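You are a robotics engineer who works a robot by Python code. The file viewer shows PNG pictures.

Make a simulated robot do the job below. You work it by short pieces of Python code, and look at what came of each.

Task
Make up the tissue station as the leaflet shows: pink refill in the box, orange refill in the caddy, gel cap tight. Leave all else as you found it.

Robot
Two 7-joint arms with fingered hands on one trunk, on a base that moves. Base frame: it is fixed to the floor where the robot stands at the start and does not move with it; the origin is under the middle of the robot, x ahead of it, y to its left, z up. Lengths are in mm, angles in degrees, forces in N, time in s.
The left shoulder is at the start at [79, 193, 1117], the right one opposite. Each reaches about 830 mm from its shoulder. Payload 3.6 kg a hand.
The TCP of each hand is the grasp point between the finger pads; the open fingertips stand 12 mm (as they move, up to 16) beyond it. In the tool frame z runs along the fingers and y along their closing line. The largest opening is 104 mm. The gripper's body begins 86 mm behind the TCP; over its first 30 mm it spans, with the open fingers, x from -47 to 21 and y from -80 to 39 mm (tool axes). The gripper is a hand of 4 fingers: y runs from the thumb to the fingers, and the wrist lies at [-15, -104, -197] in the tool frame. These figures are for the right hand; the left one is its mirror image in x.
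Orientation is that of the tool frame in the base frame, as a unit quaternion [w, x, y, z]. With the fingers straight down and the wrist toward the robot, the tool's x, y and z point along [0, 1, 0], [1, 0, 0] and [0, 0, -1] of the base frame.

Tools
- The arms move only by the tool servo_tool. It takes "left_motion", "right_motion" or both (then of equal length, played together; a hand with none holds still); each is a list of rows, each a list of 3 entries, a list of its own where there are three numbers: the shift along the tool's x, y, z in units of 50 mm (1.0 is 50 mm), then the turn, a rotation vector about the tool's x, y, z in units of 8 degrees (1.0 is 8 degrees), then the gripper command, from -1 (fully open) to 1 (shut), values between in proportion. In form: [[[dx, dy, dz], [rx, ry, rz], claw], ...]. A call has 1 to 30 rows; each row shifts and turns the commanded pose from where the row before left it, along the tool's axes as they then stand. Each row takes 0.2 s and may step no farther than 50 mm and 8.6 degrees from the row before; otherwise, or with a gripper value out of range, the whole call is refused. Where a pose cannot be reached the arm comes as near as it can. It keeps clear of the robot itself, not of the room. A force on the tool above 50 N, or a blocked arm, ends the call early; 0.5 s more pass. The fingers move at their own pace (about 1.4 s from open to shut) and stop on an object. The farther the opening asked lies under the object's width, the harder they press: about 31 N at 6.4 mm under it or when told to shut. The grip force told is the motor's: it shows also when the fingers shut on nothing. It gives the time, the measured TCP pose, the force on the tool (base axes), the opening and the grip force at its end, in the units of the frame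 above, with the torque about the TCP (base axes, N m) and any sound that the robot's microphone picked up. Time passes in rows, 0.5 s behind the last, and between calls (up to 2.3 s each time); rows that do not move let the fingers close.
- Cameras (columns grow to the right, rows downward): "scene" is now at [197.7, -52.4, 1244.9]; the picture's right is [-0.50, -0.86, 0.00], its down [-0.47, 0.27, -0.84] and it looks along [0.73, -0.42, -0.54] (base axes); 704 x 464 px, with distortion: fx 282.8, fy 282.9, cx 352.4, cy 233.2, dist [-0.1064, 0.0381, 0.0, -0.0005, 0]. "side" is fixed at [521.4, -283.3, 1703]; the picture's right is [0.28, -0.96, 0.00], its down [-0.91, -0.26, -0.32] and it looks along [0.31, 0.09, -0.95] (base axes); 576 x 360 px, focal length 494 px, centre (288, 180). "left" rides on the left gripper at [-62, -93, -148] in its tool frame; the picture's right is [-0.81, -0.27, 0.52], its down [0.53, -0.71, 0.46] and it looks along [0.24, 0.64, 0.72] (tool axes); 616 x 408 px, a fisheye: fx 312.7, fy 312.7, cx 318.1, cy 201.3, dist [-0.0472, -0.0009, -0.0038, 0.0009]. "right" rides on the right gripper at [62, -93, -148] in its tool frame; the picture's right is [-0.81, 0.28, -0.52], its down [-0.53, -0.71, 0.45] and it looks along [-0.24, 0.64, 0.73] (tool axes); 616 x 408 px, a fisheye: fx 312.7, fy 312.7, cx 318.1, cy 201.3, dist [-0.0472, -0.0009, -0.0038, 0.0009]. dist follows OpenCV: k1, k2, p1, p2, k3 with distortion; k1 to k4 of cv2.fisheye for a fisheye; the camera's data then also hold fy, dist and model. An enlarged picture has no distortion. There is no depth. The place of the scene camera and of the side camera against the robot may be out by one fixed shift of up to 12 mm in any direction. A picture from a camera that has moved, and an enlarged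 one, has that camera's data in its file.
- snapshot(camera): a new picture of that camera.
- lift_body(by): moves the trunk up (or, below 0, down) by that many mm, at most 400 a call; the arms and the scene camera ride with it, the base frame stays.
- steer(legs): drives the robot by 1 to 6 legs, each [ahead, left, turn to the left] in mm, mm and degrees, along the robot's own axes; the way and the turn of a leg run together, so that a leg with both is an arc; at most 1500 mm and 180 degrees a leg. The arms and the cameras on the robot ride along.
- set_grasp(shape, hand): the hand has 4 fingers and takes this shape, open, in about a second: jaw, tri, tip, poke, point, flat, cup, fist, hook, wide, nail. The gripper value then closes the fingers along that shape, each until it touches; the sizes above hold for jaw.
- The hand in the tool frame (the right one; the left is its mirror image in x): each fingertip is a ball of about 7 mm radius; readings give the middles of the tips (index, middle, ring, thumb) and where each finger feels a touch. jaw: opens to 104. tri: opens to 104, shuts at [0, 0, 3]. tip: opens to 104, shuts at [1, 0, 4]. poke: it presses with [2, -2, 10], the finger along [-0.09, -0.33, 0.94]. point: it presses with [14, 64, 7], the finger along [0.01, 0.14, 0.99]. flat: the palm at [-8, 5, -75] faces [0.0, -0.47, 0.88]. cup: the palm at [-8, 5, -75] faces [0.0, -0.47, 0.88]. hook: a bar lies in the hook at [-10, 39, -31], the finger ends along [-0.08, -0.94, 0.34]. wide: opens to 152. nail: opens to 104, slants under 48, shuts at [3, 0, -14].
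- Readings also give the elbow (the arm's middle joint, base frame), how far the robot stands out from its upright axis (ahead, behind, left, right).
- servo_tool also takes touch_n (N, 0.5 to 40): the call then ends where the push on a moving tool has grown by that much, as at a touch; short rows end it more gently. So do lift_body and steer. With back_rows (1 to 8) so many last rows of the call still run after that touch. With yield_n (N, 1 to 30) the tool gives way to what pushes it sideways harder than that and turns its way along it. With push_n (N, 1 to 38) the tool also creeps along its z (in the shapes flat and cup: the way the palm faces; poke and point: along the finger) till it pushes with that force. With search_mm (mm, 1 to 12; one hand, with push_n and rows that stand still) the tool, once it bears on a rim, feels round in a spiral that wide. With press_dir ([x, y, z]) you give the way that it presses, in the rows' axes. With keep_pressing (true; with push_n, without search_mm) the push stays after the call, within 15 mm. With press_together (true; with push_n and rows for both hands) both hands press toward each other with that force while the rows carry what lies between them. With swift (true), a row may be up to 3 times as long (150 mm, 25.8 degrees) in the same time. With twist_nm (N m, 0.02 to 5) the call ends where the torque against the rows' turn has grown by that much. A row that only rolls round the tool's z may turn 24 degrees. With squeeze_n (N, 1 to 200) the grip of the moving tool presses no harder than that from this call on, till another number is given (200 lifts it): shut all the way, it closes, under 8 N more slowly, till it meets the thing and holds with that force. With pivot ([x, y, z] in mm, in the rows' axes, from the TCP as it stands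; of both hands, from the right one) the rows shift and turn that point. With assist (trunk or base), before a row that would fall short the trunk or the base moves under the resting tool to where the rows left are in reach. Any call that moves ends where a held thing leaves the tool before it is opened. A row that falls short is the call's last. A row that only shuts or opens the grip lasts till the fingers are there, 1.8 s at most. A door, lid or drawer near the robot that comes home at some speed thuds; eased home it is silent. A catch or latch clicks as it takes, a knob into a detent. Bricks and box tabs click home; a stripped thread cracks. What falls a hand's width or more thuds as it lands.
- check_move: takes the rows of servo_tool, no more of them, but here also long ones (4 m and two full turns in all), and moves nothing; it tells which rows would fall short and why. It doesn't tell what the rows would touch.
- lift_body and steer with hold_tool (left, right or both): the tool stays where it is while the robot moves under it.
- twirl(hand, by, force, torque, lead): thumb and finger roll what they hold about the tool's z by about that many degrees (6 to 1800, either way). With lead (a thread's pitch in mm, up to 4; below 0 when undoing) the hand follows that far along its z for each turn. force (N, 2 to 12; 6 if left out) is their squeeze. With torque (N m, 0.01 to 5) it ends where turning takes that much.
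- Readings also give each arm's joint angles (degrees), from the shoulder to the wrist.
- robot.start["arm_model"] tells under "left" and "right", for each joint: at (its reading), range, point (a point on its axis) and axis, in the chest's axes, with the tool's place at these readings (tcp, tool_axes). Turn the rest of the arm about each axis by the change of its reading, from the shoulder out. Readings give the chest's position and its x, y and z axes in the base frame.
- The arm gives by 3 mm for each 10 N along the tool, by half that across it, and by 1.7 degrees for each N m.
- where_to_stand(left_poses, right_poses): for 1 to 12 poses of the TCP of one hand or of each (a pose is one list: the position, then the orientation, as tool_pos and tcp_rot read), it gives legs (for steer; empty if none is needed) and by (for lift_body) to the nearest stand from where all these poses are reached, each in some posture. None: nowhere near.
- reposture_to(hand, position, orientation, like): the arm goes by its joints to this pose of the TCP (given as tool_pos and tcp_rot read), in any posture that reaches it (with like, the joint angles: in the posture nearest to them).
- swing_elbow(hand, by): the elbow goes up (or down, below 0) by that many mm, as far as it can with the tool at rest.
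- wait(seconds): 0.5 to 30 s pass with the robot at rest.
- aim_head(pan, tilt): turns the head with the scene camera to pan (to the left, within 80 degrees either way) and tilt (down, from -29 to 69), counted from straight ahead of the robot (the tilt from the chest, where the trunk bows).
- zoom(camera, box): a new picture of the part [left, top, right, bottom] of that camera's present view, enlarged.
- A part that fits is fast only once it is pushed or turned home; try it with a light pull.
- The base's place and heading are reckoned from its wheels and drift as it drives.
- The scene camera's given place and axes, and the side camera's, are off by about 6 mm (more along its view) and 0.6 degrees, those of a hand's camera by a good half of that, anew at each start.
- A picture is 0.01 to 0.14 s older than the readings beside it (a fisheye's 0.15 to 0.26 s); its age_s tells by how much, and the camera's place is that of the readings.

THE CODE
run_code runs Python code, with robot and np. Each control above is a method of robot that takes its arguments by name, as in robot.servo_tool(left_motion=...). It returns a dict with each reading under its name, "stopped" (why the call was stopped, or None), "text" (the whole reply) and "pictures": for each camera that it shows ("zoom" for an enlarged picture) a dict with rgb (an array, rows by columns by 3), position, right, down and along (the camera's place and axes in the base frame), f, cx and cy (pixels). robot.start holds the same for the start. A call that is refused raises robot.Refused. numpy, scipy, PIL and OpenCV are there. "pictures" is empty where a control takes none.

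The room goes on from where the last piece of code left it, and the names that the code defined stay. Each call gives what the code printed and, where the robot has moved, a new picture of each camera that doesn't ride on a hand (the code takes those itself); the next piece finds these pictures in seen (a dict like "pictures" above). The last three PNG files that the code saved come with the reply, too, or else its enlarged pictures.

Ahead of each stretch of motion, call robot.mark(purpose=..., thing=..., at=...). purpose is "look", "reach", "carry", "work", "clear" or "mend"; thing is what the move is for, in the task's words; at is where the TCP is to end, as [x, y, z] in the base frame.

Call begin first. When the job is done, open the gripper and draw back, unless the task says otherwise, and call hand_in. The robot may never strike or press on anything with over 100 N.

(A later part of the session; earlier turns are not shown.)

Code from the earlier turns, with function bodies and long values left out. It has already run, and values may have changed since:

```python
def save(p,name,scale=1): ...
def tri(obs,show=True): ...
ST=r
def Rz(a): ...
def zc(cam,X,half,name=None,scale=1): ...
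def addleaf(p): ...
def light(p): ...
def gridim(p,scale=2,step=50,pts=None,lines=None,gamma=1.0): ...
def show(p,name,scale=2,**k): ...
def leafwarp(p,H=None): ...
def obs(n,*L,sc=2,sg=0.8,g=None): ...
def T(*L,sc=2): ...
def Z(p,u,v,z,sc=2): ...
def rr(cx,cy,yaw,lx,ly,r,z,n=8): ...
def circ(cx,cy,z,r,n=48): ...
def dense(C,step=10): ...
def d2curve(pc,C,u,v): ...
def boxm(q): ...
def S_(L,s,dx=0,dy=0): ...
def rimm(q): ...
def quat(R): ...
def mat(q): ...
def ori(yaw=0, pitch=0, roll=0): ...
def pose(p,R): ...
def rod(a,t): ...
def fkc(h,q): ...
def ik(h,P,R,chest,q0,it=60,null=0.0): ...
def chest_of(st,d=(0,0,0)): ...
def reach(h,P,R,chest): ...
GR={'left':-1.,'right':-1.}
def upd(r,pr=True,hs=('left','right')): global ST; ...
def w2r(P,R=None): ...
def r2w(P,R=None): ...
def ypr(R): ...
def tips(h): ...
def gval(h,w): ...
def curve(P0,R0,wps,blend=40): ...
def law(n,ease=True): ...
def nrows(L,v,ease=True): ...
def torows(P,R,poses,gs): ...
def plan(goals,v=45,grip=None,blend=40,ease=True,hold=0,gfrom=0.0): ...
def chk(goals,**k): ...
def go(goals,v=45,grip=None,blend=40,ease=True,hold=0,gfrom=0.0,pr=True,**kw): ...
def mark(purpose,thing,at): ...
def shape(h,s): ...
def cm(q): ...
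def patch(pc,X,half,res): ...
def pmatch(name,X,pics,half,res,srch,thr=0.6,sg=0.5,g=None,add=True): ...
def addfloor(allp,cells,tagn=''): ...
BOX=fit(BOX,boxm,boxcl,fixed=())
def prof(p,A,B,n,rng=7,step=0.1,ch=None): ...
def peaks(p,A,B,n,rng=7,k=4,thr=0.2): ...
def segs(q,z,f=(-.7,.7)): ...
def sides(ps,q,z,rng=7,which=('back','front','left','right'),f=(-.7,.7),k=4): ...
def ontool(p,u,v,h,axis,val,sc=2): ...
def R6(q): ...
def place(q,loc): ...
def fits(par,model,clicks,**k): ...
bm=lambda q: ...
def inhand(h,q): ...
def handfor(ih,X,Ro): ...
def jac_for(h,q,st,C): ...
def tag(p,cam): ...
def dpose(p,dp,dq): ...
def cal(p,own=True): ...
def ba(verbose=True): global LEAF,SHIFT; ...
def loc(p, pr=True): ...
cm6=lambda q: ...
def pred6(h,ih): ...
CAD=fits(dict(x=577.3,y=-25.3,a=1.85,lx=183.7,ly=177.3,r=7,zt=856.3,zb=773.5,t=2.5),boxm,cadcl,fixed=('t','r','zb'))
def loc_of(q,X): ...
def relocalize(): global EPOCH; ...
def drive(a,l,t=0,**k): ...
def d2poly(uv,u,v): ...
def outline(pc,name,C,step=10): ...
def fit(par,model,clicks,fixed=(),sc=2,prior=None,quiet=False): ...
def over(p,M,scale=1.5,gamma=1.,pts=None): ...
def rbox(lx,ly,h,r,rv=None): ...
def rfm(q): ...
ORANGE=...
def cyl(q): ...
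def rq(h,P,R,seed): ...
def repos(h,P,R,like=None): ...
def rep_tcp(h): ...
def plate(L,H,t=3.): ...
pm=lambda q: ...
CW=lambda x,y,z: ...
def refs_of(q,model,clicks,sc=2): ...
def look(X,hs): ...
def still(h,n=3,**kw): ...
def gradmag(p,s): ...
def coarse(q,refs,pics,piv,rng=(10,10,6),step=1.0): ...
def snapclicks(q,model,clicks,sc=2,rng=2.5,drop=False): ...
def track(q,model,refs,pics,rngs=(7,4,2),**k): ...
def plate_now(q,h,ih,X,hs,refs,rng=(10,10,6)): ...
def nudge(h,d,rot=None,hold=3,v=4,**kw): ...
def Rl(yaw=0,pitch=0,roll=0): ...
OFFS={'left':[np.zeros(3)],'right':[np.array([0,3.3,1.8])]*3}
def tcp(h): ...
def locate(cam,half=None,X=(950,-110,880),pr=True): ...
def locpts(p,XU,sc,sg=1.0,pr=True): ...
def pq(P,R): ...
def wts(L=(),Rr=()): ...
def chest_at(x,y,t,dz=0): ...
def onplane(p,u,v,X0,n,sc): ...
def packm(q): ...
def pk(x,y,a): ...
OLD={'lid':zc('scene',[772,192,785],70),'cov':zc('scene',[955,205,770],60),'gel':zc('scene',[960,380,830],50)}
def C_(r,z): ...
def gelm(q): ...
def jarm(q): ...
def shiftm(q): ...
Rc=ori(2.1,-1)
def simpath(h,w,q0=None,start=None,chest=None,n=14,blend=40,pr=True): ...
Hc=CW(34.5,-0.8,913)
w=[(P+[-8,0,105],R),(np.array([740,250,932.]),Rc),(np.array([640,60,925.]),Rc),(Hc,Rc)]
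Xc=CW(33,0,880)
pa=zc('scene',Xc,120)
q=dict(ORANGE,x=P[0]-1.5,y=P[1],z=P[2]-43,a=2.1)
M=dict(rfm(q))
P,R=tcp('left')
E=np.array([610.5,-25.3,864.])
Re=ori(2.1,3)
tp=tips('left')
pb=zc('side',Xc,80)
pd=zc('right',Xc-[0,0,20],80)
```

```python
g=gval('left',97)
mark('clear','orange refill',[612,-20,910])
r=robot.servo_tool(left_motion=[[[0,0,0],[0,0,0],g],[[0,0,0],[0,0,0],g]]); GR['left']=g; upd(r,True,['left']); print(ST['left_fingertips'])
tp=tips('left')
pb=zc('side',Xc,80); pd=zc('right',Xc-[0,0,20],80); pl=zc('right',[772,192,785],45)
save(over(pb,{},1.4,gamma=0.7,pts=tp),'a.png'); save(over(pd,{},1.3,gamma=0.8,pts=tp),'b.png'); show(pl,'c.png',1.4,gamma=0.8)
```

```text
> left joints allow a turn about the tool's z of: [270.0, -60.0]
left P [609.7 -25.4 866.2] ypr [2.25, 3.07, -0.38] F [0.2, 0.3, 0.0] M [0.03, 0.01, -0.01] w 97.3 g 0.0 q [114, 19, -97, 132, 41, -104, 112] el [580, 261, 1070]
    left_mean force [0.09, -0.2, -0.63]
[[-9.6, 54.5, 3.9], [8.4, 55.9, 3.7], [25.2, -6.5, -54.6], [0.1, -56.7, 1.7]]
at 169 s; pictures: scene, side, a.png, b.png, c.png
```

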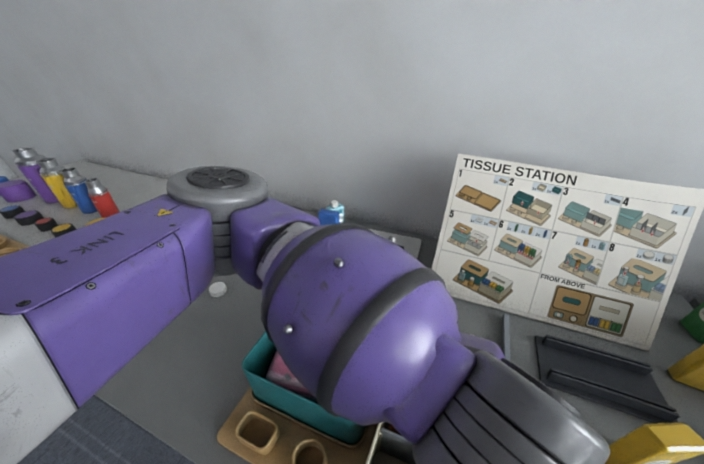

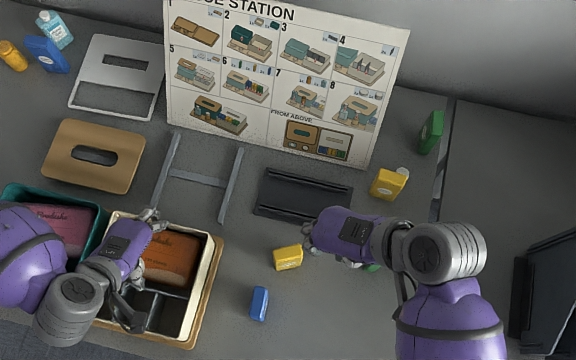

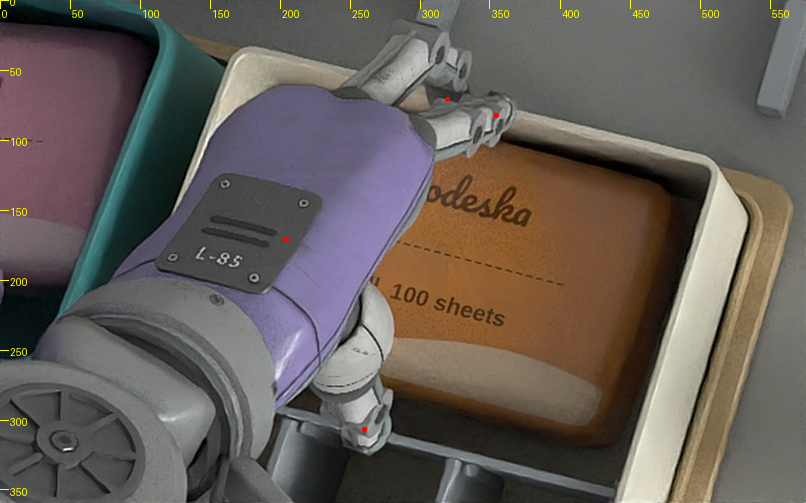

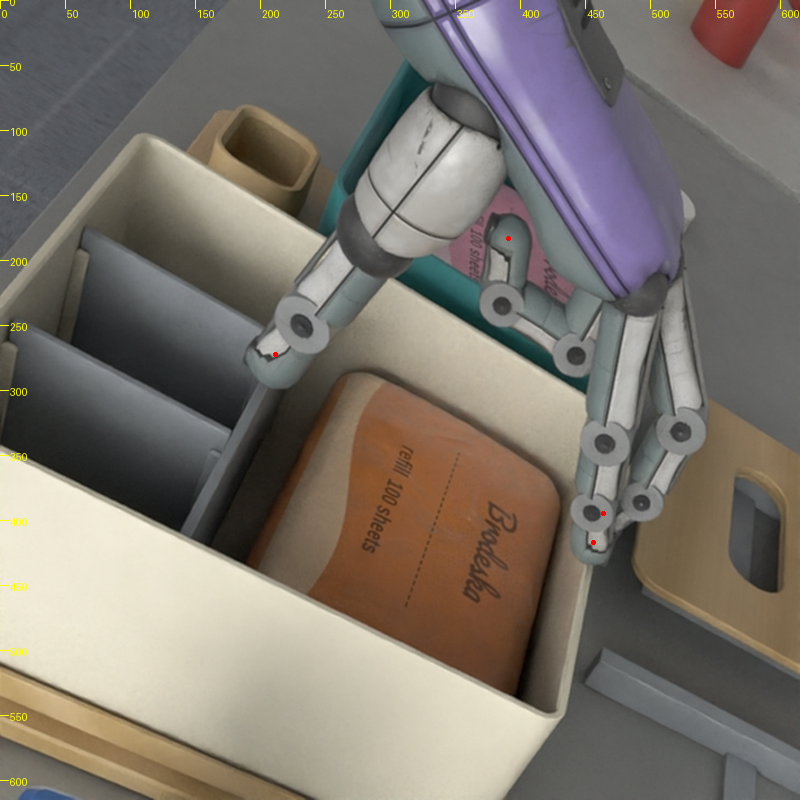

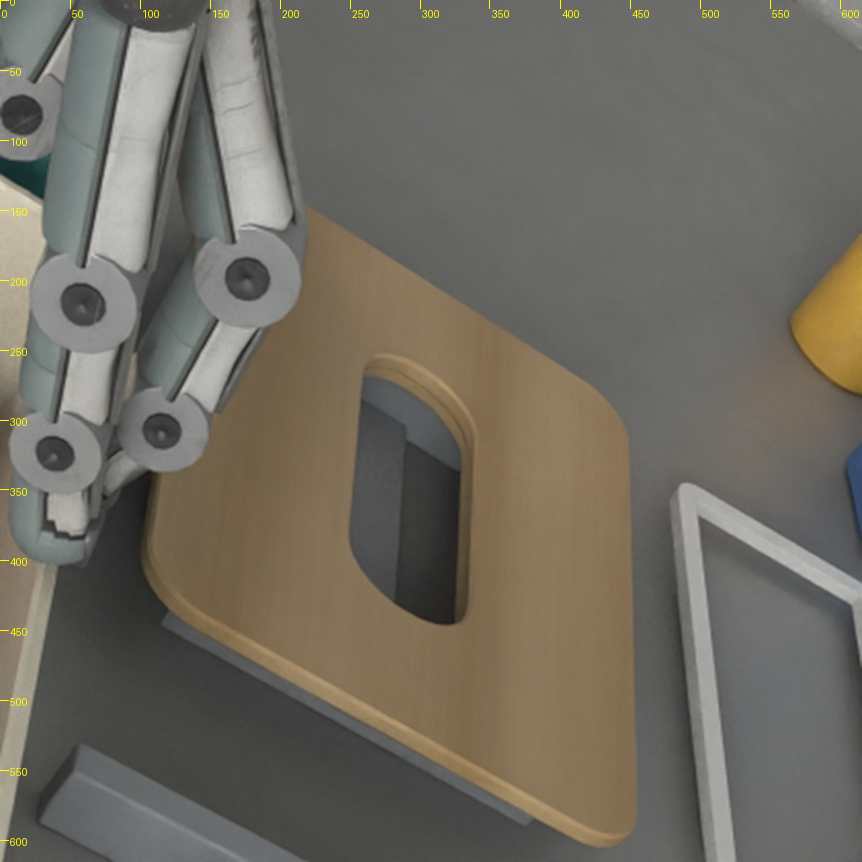

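```python
L1=zc('side',[772,192,785],65); L2=OLD['lid']; L3=pl
show(L1,'a.png',1.6); show(L2,'b.png',1.5); L4=zc('right',[772,150,785],25); show(L4,'c.png',1.4,gamma=0.7)
```

```text
at 169 s; pictures: a.png, b.png, c.png
```

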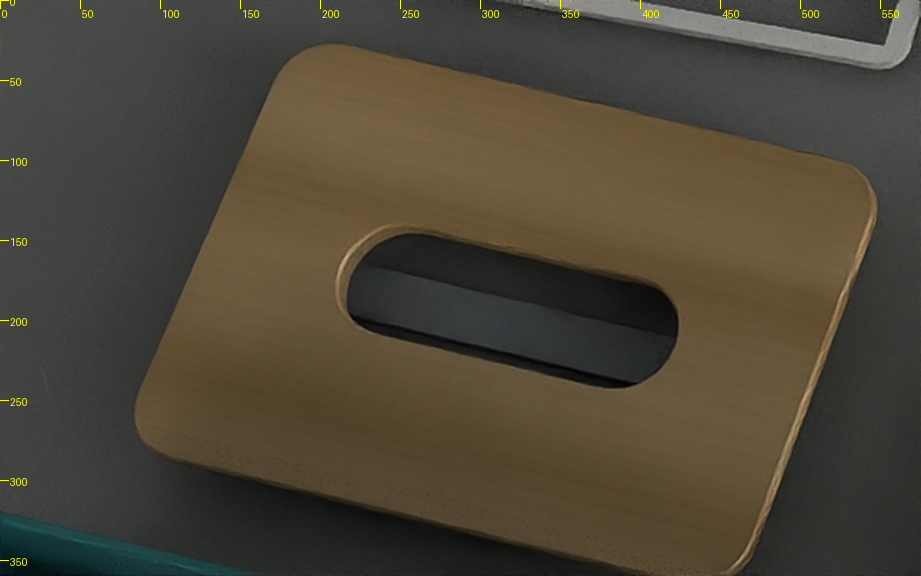

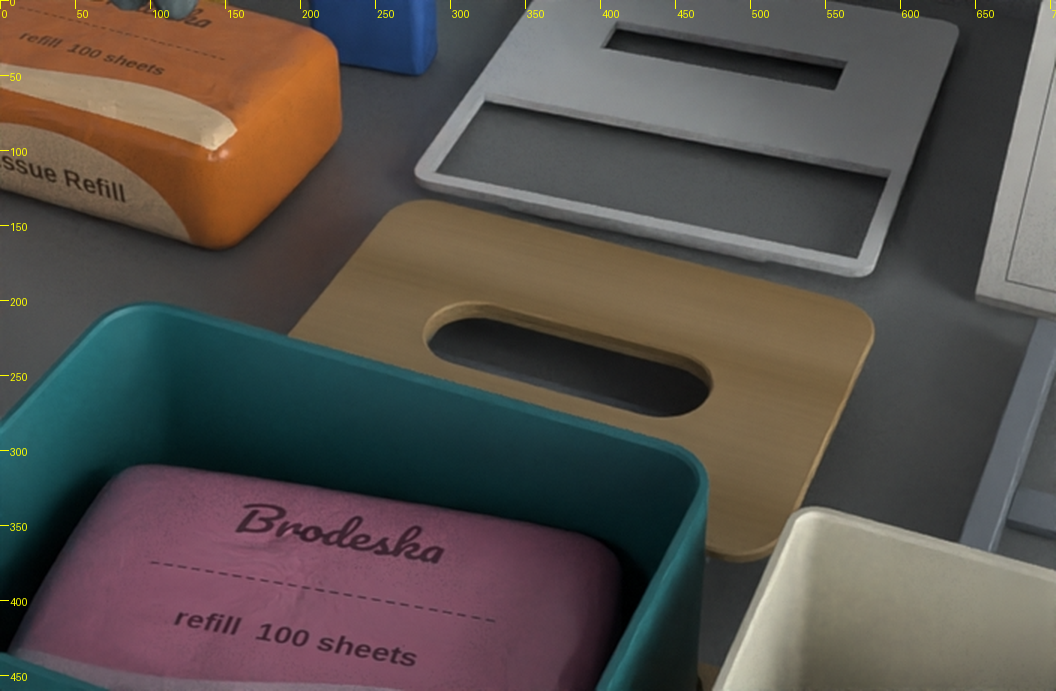

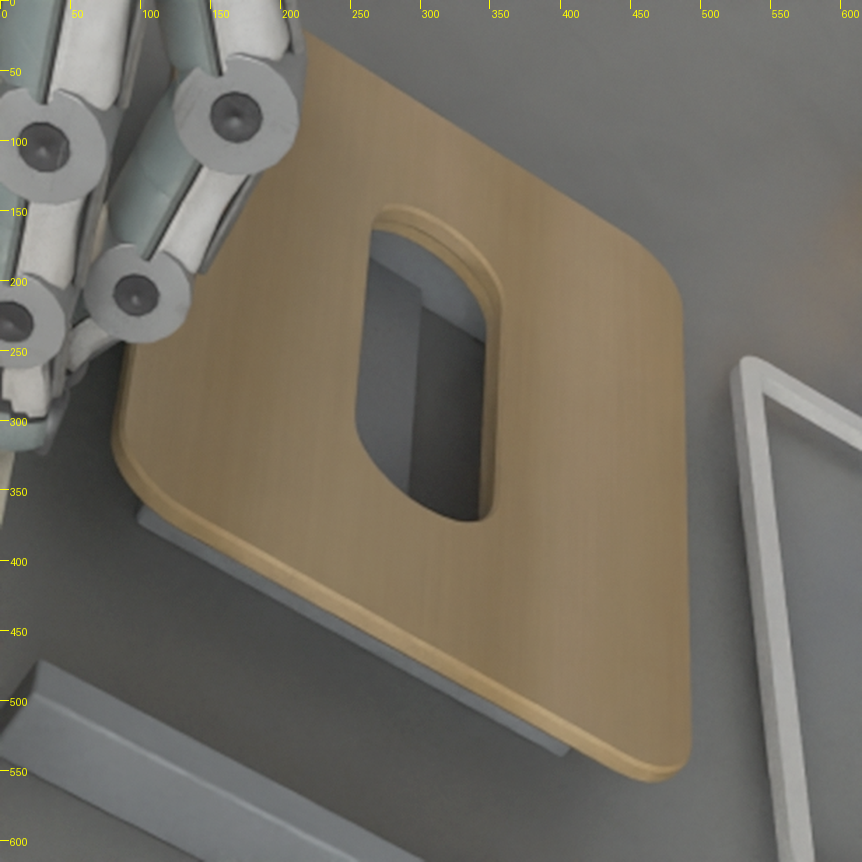

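```python
def lidm(q):
    top=rr(0,0,0,q['lx'],q['ly'],q['r'],0); bot=rr(0,0,0,q['lx'],q['ly'],q['r'],-q['t'])
    return place(q,dict(H=np.vstack([top,bot]),top=top,slot=rr(q['sx'],0,0,q['sw'],q['sl'],q['sw']/2-.01,0,12),slotb=rr(q['sx'],0,0,q['sw'],q['sl'],q['sw']/2-.01,-q['t2'],12)))
cl=[(L1,'H',S_([(400,57),(550,92),(700,128),(820,157),(300,52),(270,90),(220,205),(160,345),(137,425),(200,465),(400,508),(600,553),(868,182),(850,305),(800,430),(760,530)],1.6)),
    (L1,'slot',S_([(450,228),(560,254),(640,275),(350,251),(336,290),(400,341),(500,365),(590,385),(660,366),(678,325)],1.6)),
    (L1,'slotb',S_([(450,237),(520,252),(370,246),(348,290)],1.6)),
    (L2,'H',S_([(480,207),(600,236),(760,276),(850,298),(395,206),(350,257),(310,306),(873,335),(850,392),(810,490),(750,560),(720,556)],1.5)),
    (L2,'slot',S_([(520,308),(600,329),(670,349),(450,306),(424,338),(500,378),(580,400),(660,416),(700,405)],1.5)),
    (L2,'slotb',S_([(520,322),(600,343),(660,359),(460,319)],1.5))]
LID=fits(dict(x=772,y=192,z=785,a=2,lx=131,ly=181,r=16,t=4,sx=0,sw=35,sl=96,t2=7),lidm,cl)
save(over(L1,lidm(LID),1.6),'a.png'); save(over(L2,lidm(LID),1.5),'b.png'); save(over(L4,lidm(LID),1.4,gamma=0.7),'c.png')
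```

```text
x=771.66(0.2) y=177.09(0.2) z=785.36(0.3) a=2.33(0.1) lx=126.87(0.4) ly=179.06(0.3) r=13.37(0.7) t=4.80(0.6) sx=-0.84(0.2) sw=34.58(0.3) sl=99.22(0.3) t2=5.92(0.4) | res rms 1.40 max 4.6
at 169 s; pictures: a.png, b.png, c.png
```

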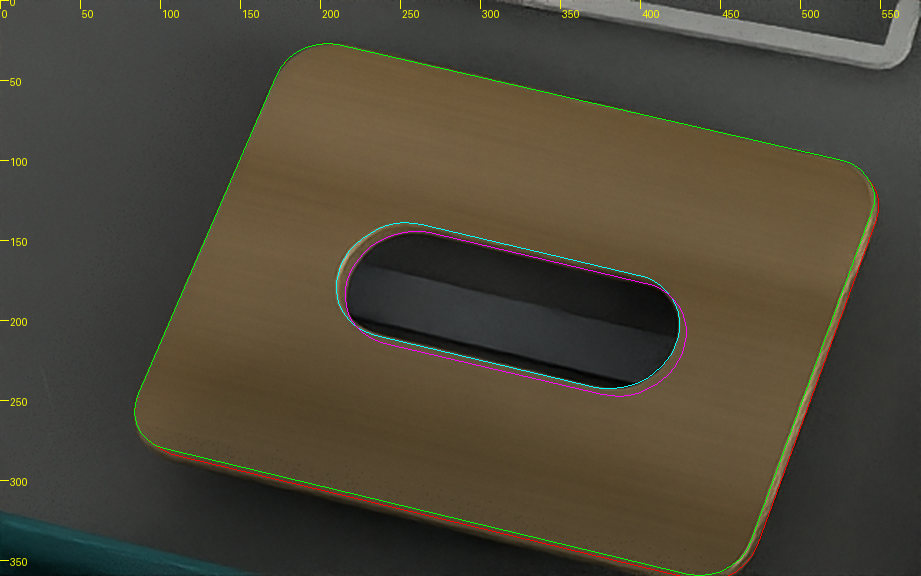

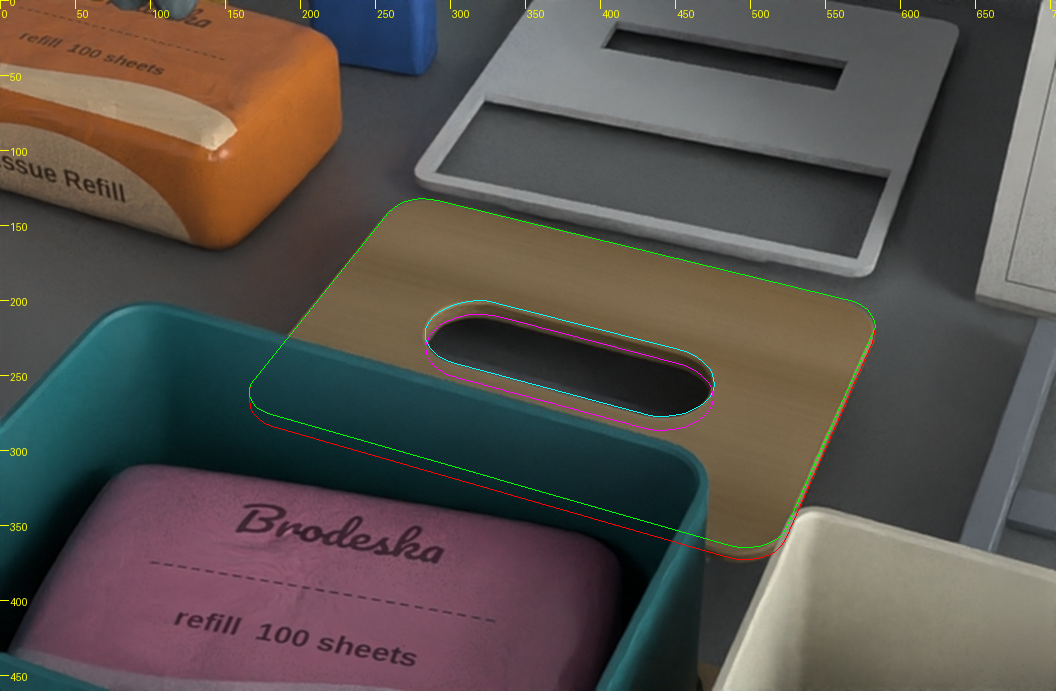

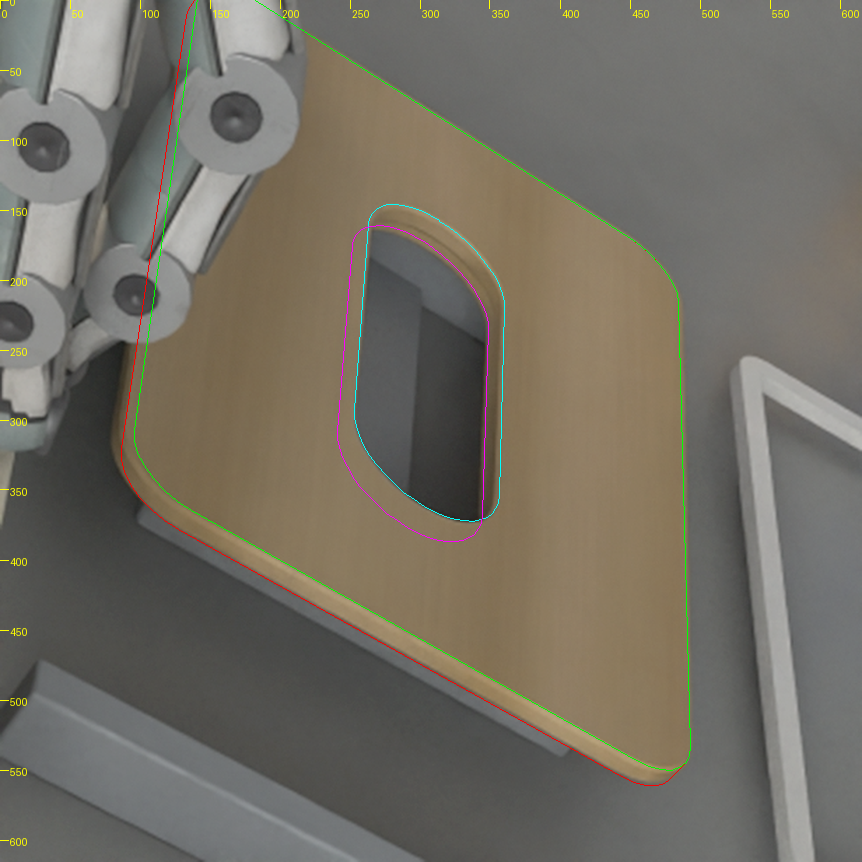

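```python
for z in (764,766,768,770,772,775):
    a=Z(L1,365,265,z,1.6); b=Z(L1,677,336,z,1.6); c=Z(L4,421,300,z,1.4); d=Z(L4,408,495,z,1.4); e=Z(L1,352,316,z,1.6)
    print(z,a[:2],b[:2],c[:2],d[:2],e[:2])
cl[0]=(L1,'H',S_([(400,57),(550,92),(700,128),(820,157),(300,52),(270,90),(220,205),(160,345),(137,425),(200,468),(400,513),(600,558),(868,182),(850,305),(800,430),(760,530)],1.6))
LID=fits(dict(LID,t=5.5,sx=0),lidm,cl,fixed=('t','sx'))
def LW(x,y,z=0,q=None):
    q=q or LID; return R6(q)@np.array([x,y,z])+[q['x'],q['y'],q['z']]
sx=(LID['sw']/2+LID['lx']/2)/2; Gl=LW(sx,0,-1.0); Rl_=ori(LID['a'],-2); print(Gl,LID['lx']/2-LID['sw']/2)
P,R=tcp('left')
w=[(P+[0,0,45],R),(np.array([700,90,915.]),Rl_),(Gl+[-5,-10,70],Rl_),(Gl+[0,0,22],Rl_)]
chk({'left':w+[(Gl,Rl_)]})
Tb=np.array([BOX['x']+sx,BOX['y']+1.4,866]); 
o=simpath('left',w+[(Gl,Rl_),(Gl+[0,0,105],Rl_),(Tb+[0,0,25],Rl_),(Tb,Rl_)],n=14)
```

```text
764 [776.8 232.1] [781.2 137.8] [778.1 233.6] [780.5 163.1] [761.2 229.2]
766 [776.2 231. ] [780.7 136.9] [777.  229.9] [779.4 159.8] [760.7 228.1]
768 [775.7 229.9] [780.1 136. ] [775.9 226.2] [778.3 156.5] [760.2 227. ]
770 [775.1 228.8] [779.6 135.1] [774.8 222.5] [777.2 153.2] [759.7 225.9]
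772 [774.6 227.7] [779.  134.2] [773.8 218.8] [776.2 149.9] [759.1 224.8]
775 [773.8 226. ] [778.2 132.8] [772.2 213.2] [774.5 144.9] [758.4 223.1]
x=771.08(0.1) y=177.06(0.2) z=785.50(0.3) a=2.21(0.1) lx=127.69(0.3) ly=178.86(0.2) r=14.07(0.5) sw=34.59(0.3) sl=99.29(0.3) t2=6.29(0.4) | res rms 1.43 max 4.6
[811.6 178.6 784.5] 46.54711471350866
12 rows: every row is in reach
left fingertips at the last pose, as now bent (base frame): [[864.0, 170.0, 776.0], [866.0, 188.0, 777.0], [804.0, 201.0, 838.0], [753.0, 175.0, 783.0]]
[610 -25 866] True q [114, 19, -96, 132, 41, -105, 111] el [582, 262, 1071] wr [494, -14, 1057]
[615 -18 908] True q [118, 21, -90, 133, 49, -106, 109] el [582, 271, 1096] wr [500, -7, 1100]
[644  19 913] True q [119, 31, -89, 132, 50, -99, 100] el [565, 319, 1102] wr [535, 31, 1108]
[676  59 914] True q [119, 39, -88, 129, 52, -92, 91] el [543, 358, 1105] wr [573, 71, 1112]
[709  95 908] True q [119, 44, -88, 123, 53, -86, 82] el [525, 382, 1104] wr [610, 106, 1108]
[745 123 889] True q [117, 47, -89, 116, 52, -78, 75] el [516, 392, 1097] wr [647, 135, 1090]
[782 151 868] True q [115, 47, -90, 107, 52, -71, 68] el [513, 394, 1089] wr [684, 162, 1069]
[808 172 837] True q [112, 47, -91, 99, 51, -65, 64] el [513, 392, 1076] wr [710, 183, 1038]
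[812 179 790] True q [107, 46, -93, 95, 47, -59, 65] el [513, 388, 1056] wr [713, 190, 991]
[812 179 832] True q [112, 47, -91, 97, 51, -63, 63] el [512, 393, 1075] wr [713, 190, 1033]
[805 179 876] True q [116, 49, -89, 101, 55, -68, 61] el [508, 400, 1093] wr [707, 190, 1076]
[768 178 890] True q [117, 53, -89, 111, 55, -72, 65] el [491, 417, 1100] wr [670, 189, 1091]
[717 178 890] True q [117, 59, -89, 123, 53, -76, 71] el [469, 436, 1100] wr [619, 189, 1091]
[666 177 891] True q [116, 63, -89, 134, 51, -79, 77] el [447, 451, 1101] wr [568, 189, 1091]
[641 177 866] True q [113, 65, -92, 139, 45, -79, 81] el [436, 456, 1091] wr [543, 188, 1067]
at 169 s; pictures: scene, side
```

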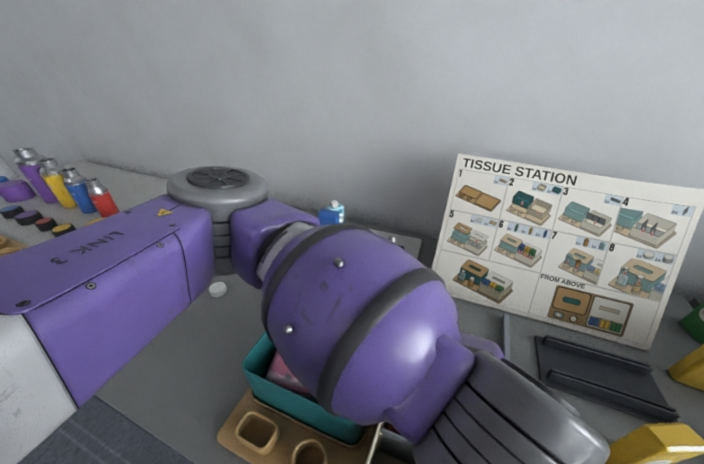

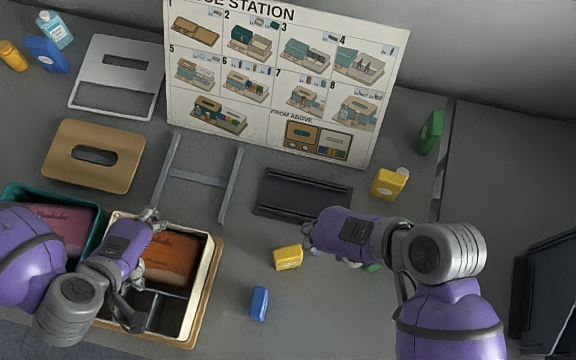

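```python
mark('reach','wooden lid',Gl.tolist())
r=go({'left':w},v=40,grip={'left':gval('left',61)},gfrom=0.2,hold=1)
print(ST['left_fingertips']); tp=tips('left'); print(tp)
pa=zc('scene',Gl+[0,0,10],50); pd=zc('right',Gl+[0,0,15],28); pb=zc('side',Gl,50)
save(over(pa,lidm(LID),1.4,gamma=0.8,pts=tp),'a.png'); save(over(pb,lidm(LID),1.4,gamma=0.8,pts=tp),'b.png'); save(over(pd,lidm(LID),1.4,gamma=0.8,pts=tp),'c.png')
```

```text
> left joints allow a turn about the tool's z of: [110.0, -120.0]
left P [811.4 180.2 805.4] ypr [2.16, -2.03, -0.04] F [0.3, -0.5, 1.3] M [0.02, -0.01, 0.04] w 60.9 g 0.0 q [114, 46, -100, 96, 50, -58, 67] el [518, 390, 1083]
[[-7.2, 38.0, 4.1], [9.4, 37.9, 3.4], [25.2, -6.5, -54.6], [0.1, -38.4, 2.9]]
[[849.5 174.4 800. ]
 [848.8 191.  800.7]
 [805.9 205.3 860.2]
 [772.9 178.9 803.9]]
at 172 s; pictures: scene, side, a.png, b.png, c.png
```

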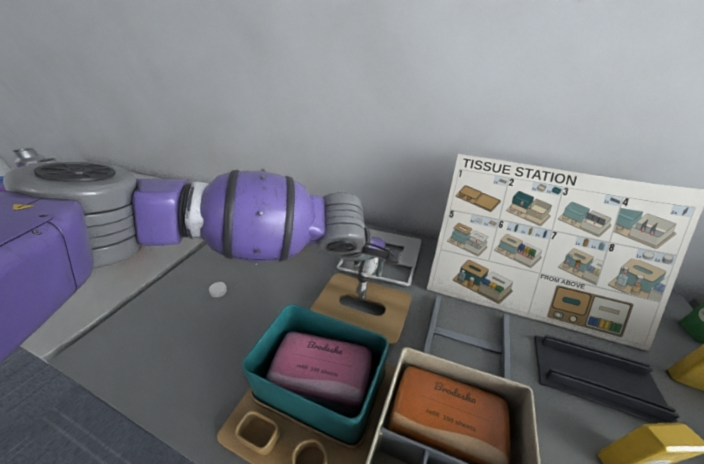

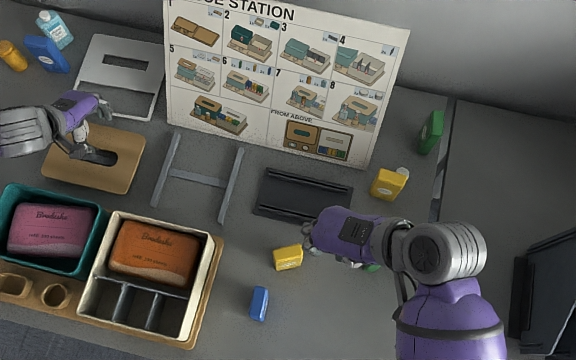

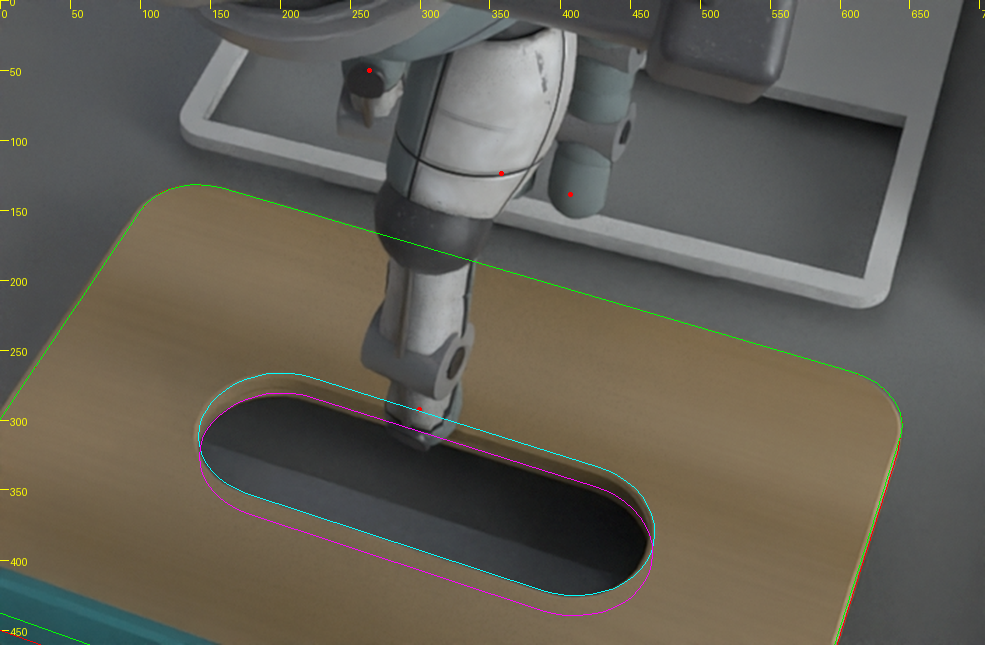

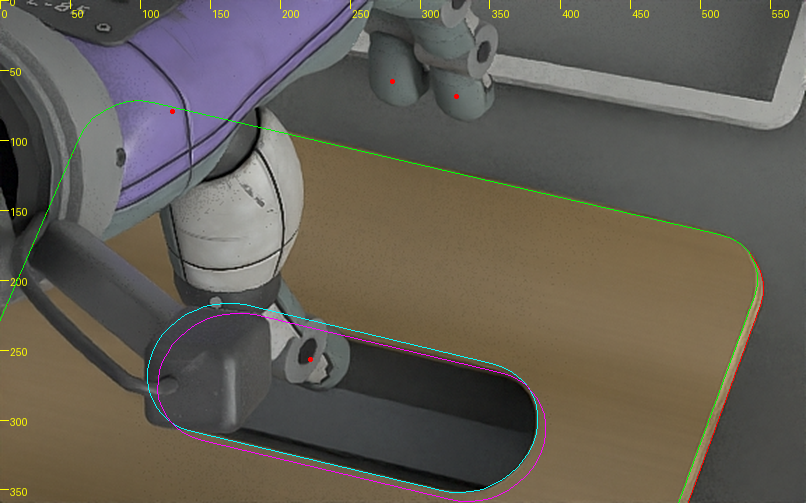

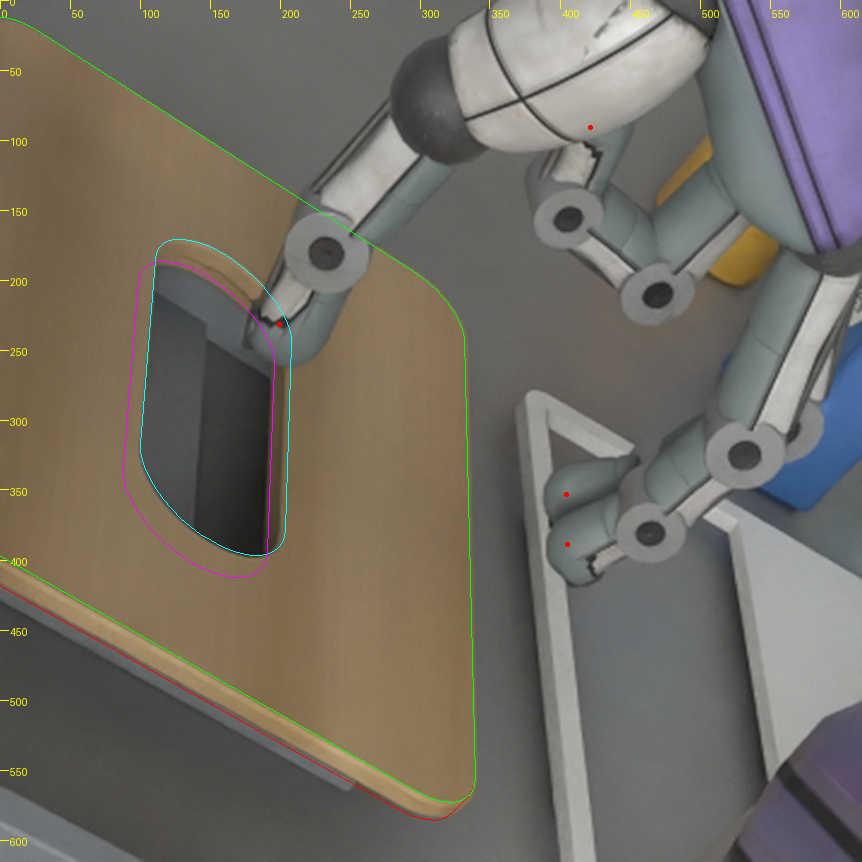

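```python
def tr(L,sc=1.4): return tri([(cal(p),u/sc,v/sc) for p,u,v in L])
a=tr([(pa,578,189),(pb,466,93),(pd,579,551)]); print(a-tp[0])
a=tr([(pa,578,189),(pb,466,93)]); print(a-tp[0])
a=tr([(pb,398,79),(pd,577,493)]); print(a-tp[1])
a=tr([(pa,424,413),(pb,322,361),(pd,289,331)]); print(a-tp[3])
pl_=zc('left',Gl,130); save(over(pl_,lidm(LID),1.4,gamma=0.8,pts=tp),'a.png')
Tb=np.array([BOX['x']+sx,BOX['y']+1.4,866])
for pt in (0,1.5):
    Rl_=ori(LID['a'],pt); chk({'left':[(Gl,Rl_),(Gl+[0,0,105],Rl_),(Tb+[0,0,25],Rl_),(Tb,Rl_)]})
```

```text
[851.2 172.8 800.7] res [0.5 0.6 0.5]
[ 1.7 -1.6  0.8]
[851.  172.9 800.5] res [0.5 0.5]
[ 1.6 -1.6  0.6]
[848.9 188.4 803.4] res [0.2 0.2]
[ 0.2 -2.6  2.8]
[773.8 177.3 803.7] res [1.1 0.9 1.3]
[ 0.9 -1.5 -0.2]
10 rows: every row is in reach
left fingertips at the last pose, as now bent (base frame): [[678.0, 168.0, 862.0], [678.0, 185.0, 862.0], [632.0, 199.0, 921.0], [602.0, 173.0, 863.0]]
10 rows: every row is in reach
left fingertips at the last pose, as now bent (base frame): [[678.0, 168.0, 862.0], [678.0, 185.0, 862.0], [631.0, 199.0, 920.0], [602.0, 173.0, 862.0]]
at 172 s; pictures: scene, side, a.png
```

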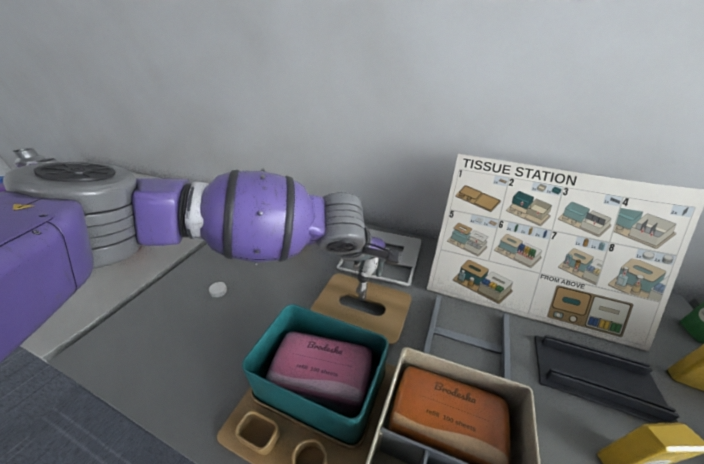

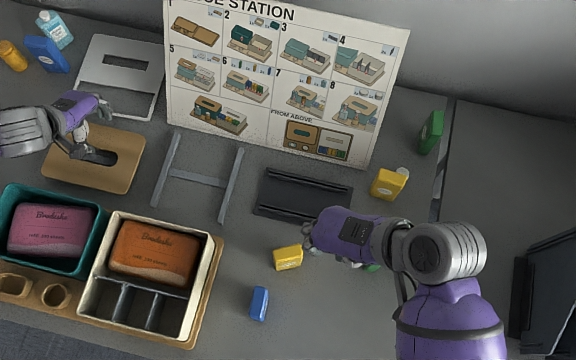

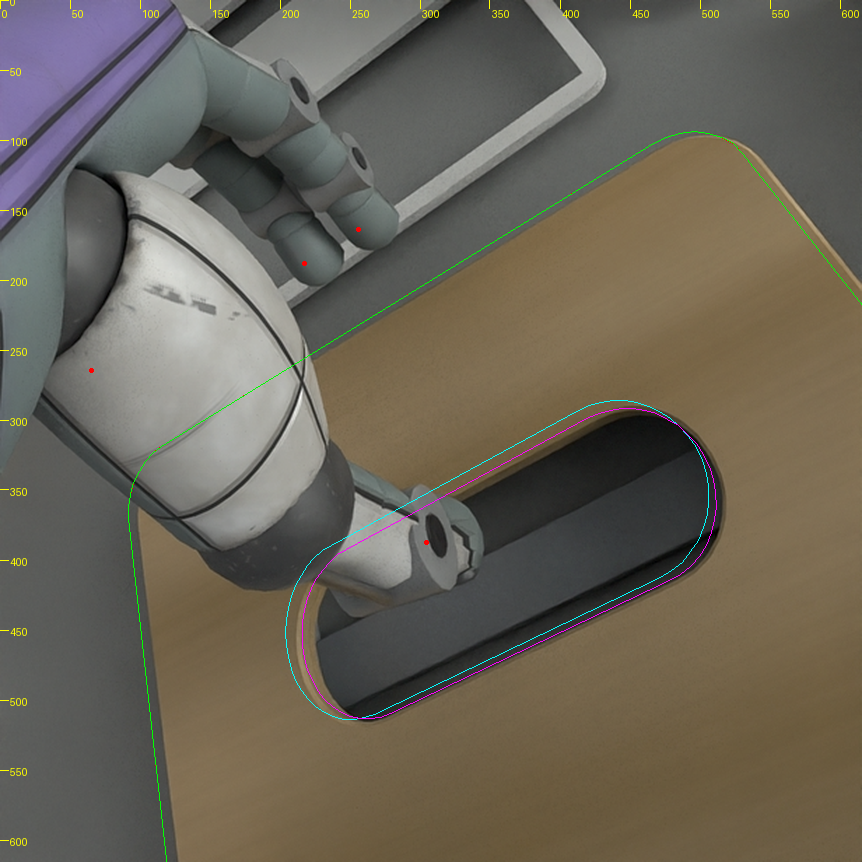

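```python
OFFS['left']=[np.array([1.0,0.9,1.6])]
Rl_=ori(LID['a'],0.5); Gl=LW(sx+0.3,-0.3,-0.8)
r=go({'left':[(Gl,Rl_)]},v=9,touch_n=4,hold=1)
tp=tips('left'); print(tp)
pd=zc('right',Gl+[0,0,10],28); pb=zc('side',Gl,50)
save(over(pb,lidm(LID),1.4,gamma=0.8,pts=tp),'b.png'); save(over(pd,lidm(LID),1.4,gamma=0.8,pts=tp),'c.png')
```

```text
> left joints allow a turn about the tool's z of: [30.0, -120.0]
left P [812.5 176.7 784.7] ypr [1.99, 0.25, 0.24] F [-0.2, -1.1, -0.4] M [0.02, 0.01, 0.02] w 60.9 g 0.0 q [111, 46, -100, 96, 44, -56, 71] el [515, 388, 1069]
[[850.7 170.8 780.7]
 [850.1 187.4 781.5]
 [804.9 201.4 839.4]
 [774.1 175.5 781.6]]
at 174 s; pictures: scene, side, b.png, c.png
```

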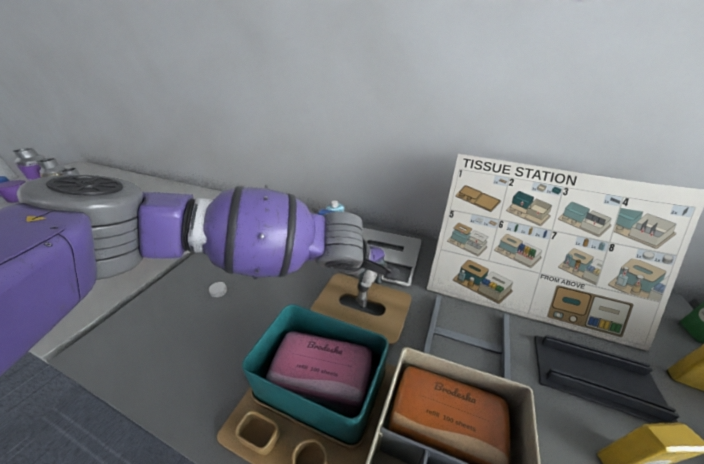

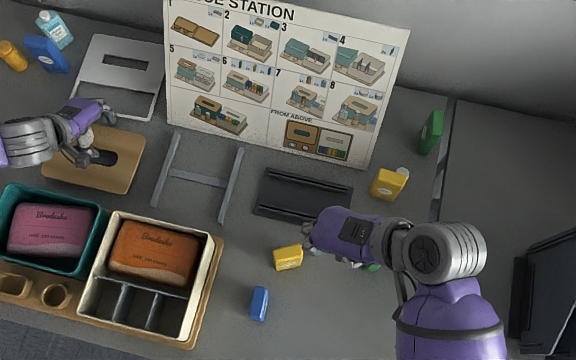

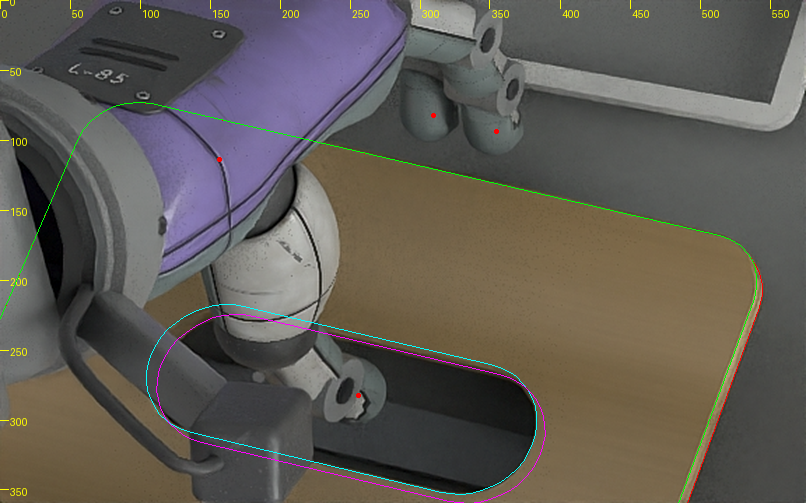

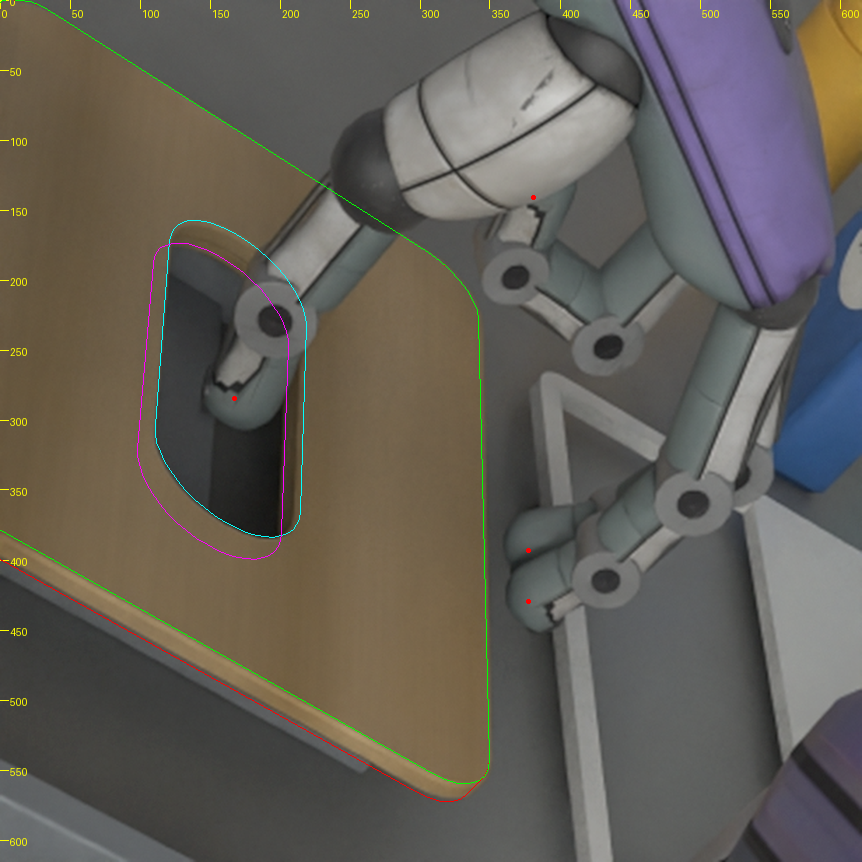

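```python
for i,L in ((0,[(pb,492,125),(pd,541,597)]),(1,[(pb,429,113),(pd,536,540)]),(3,[(pb,360,394),(pd,246,395)])):
    a=tr(L); print(a-tp[i])
```

```text
[851.8 171.4 782.9] res [0.5 0.5]
[1.  0.6 2.2]
[849.3 187.1 784.7] res [0.1 0.1]
[-0.7 -0.3  3.2]
[774.2 173.4 784.8] res [0.6 0.6]
[ 0.1 -2.   3.2]
at 174 s; pictures: none, as the robot has not moved
```

```python
P,R=tcp('left'); d=R.T@np.array([-0.5,0.8,-2.3])/50
r=robot.servo_tool(left_motion=[[d.tolist(),[0,0,0],GR['left']],[[0,0,0],[0,0,0],1]],squeeze_n=12); GR['left']=1; upd(r,True,['left'])
for i in range(4):
    if ST['left_grasp_force']>9: break
    r=robot.wait(seconds=0.6); upd(r,False); print(ST['t'],ST['left_width'],ST['left_grasp_force'],ST['left_fingertips'])
print(ST['left_fingertips']); tp=tips('left'); print(tp)
pd=zc('right',Gl+[-20,0,10],34); pb=zc('side',[771,177,785],66); pa=zc('scene',[771,177,785],64)
save(over(pa,lidm(LID),1.4,gamma=0.8,pts=tp),'a.png');save(over(pb,lidm(LID),1.6,gamma=0.8,pts=tp),'b.png'); save(over(pd,lidm(LID),1.4,gamma=0.8,pts=tp),'c.png')
```

```text
> left joints allow a turn about the tool's z of: [30.0, -120.0]
left P [812.8 177.5 782.4] ypr [1.99, 0.25, 0.24] F [-0.1, 0.5, 0.5] M [-0.02, 0.02, 0.01] w 34.6 g 11.7 q [111, 46, -100, 96, 43, -55, 71] el [516, 390, 1067]
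    left_touch [[-9.5, 27.7, -12.4], [8.4, 29.1, -12.1], None, [-0.2, -18.9, -4.1]]
[[-7.8, 24.7, 3.1], [9.3, 19.0, 1.8], [25.2, -7.2, -60.4], [0.6, -21.8, 1.4]]
[[837.8 170.6 779.4]
 [831.5 187.5 780.7]
 [804.5 202.2 842.9]
 [791.  177.4 780.9]]
at 175 s; pictures: scene, side, a.png, b.png, c.png
```

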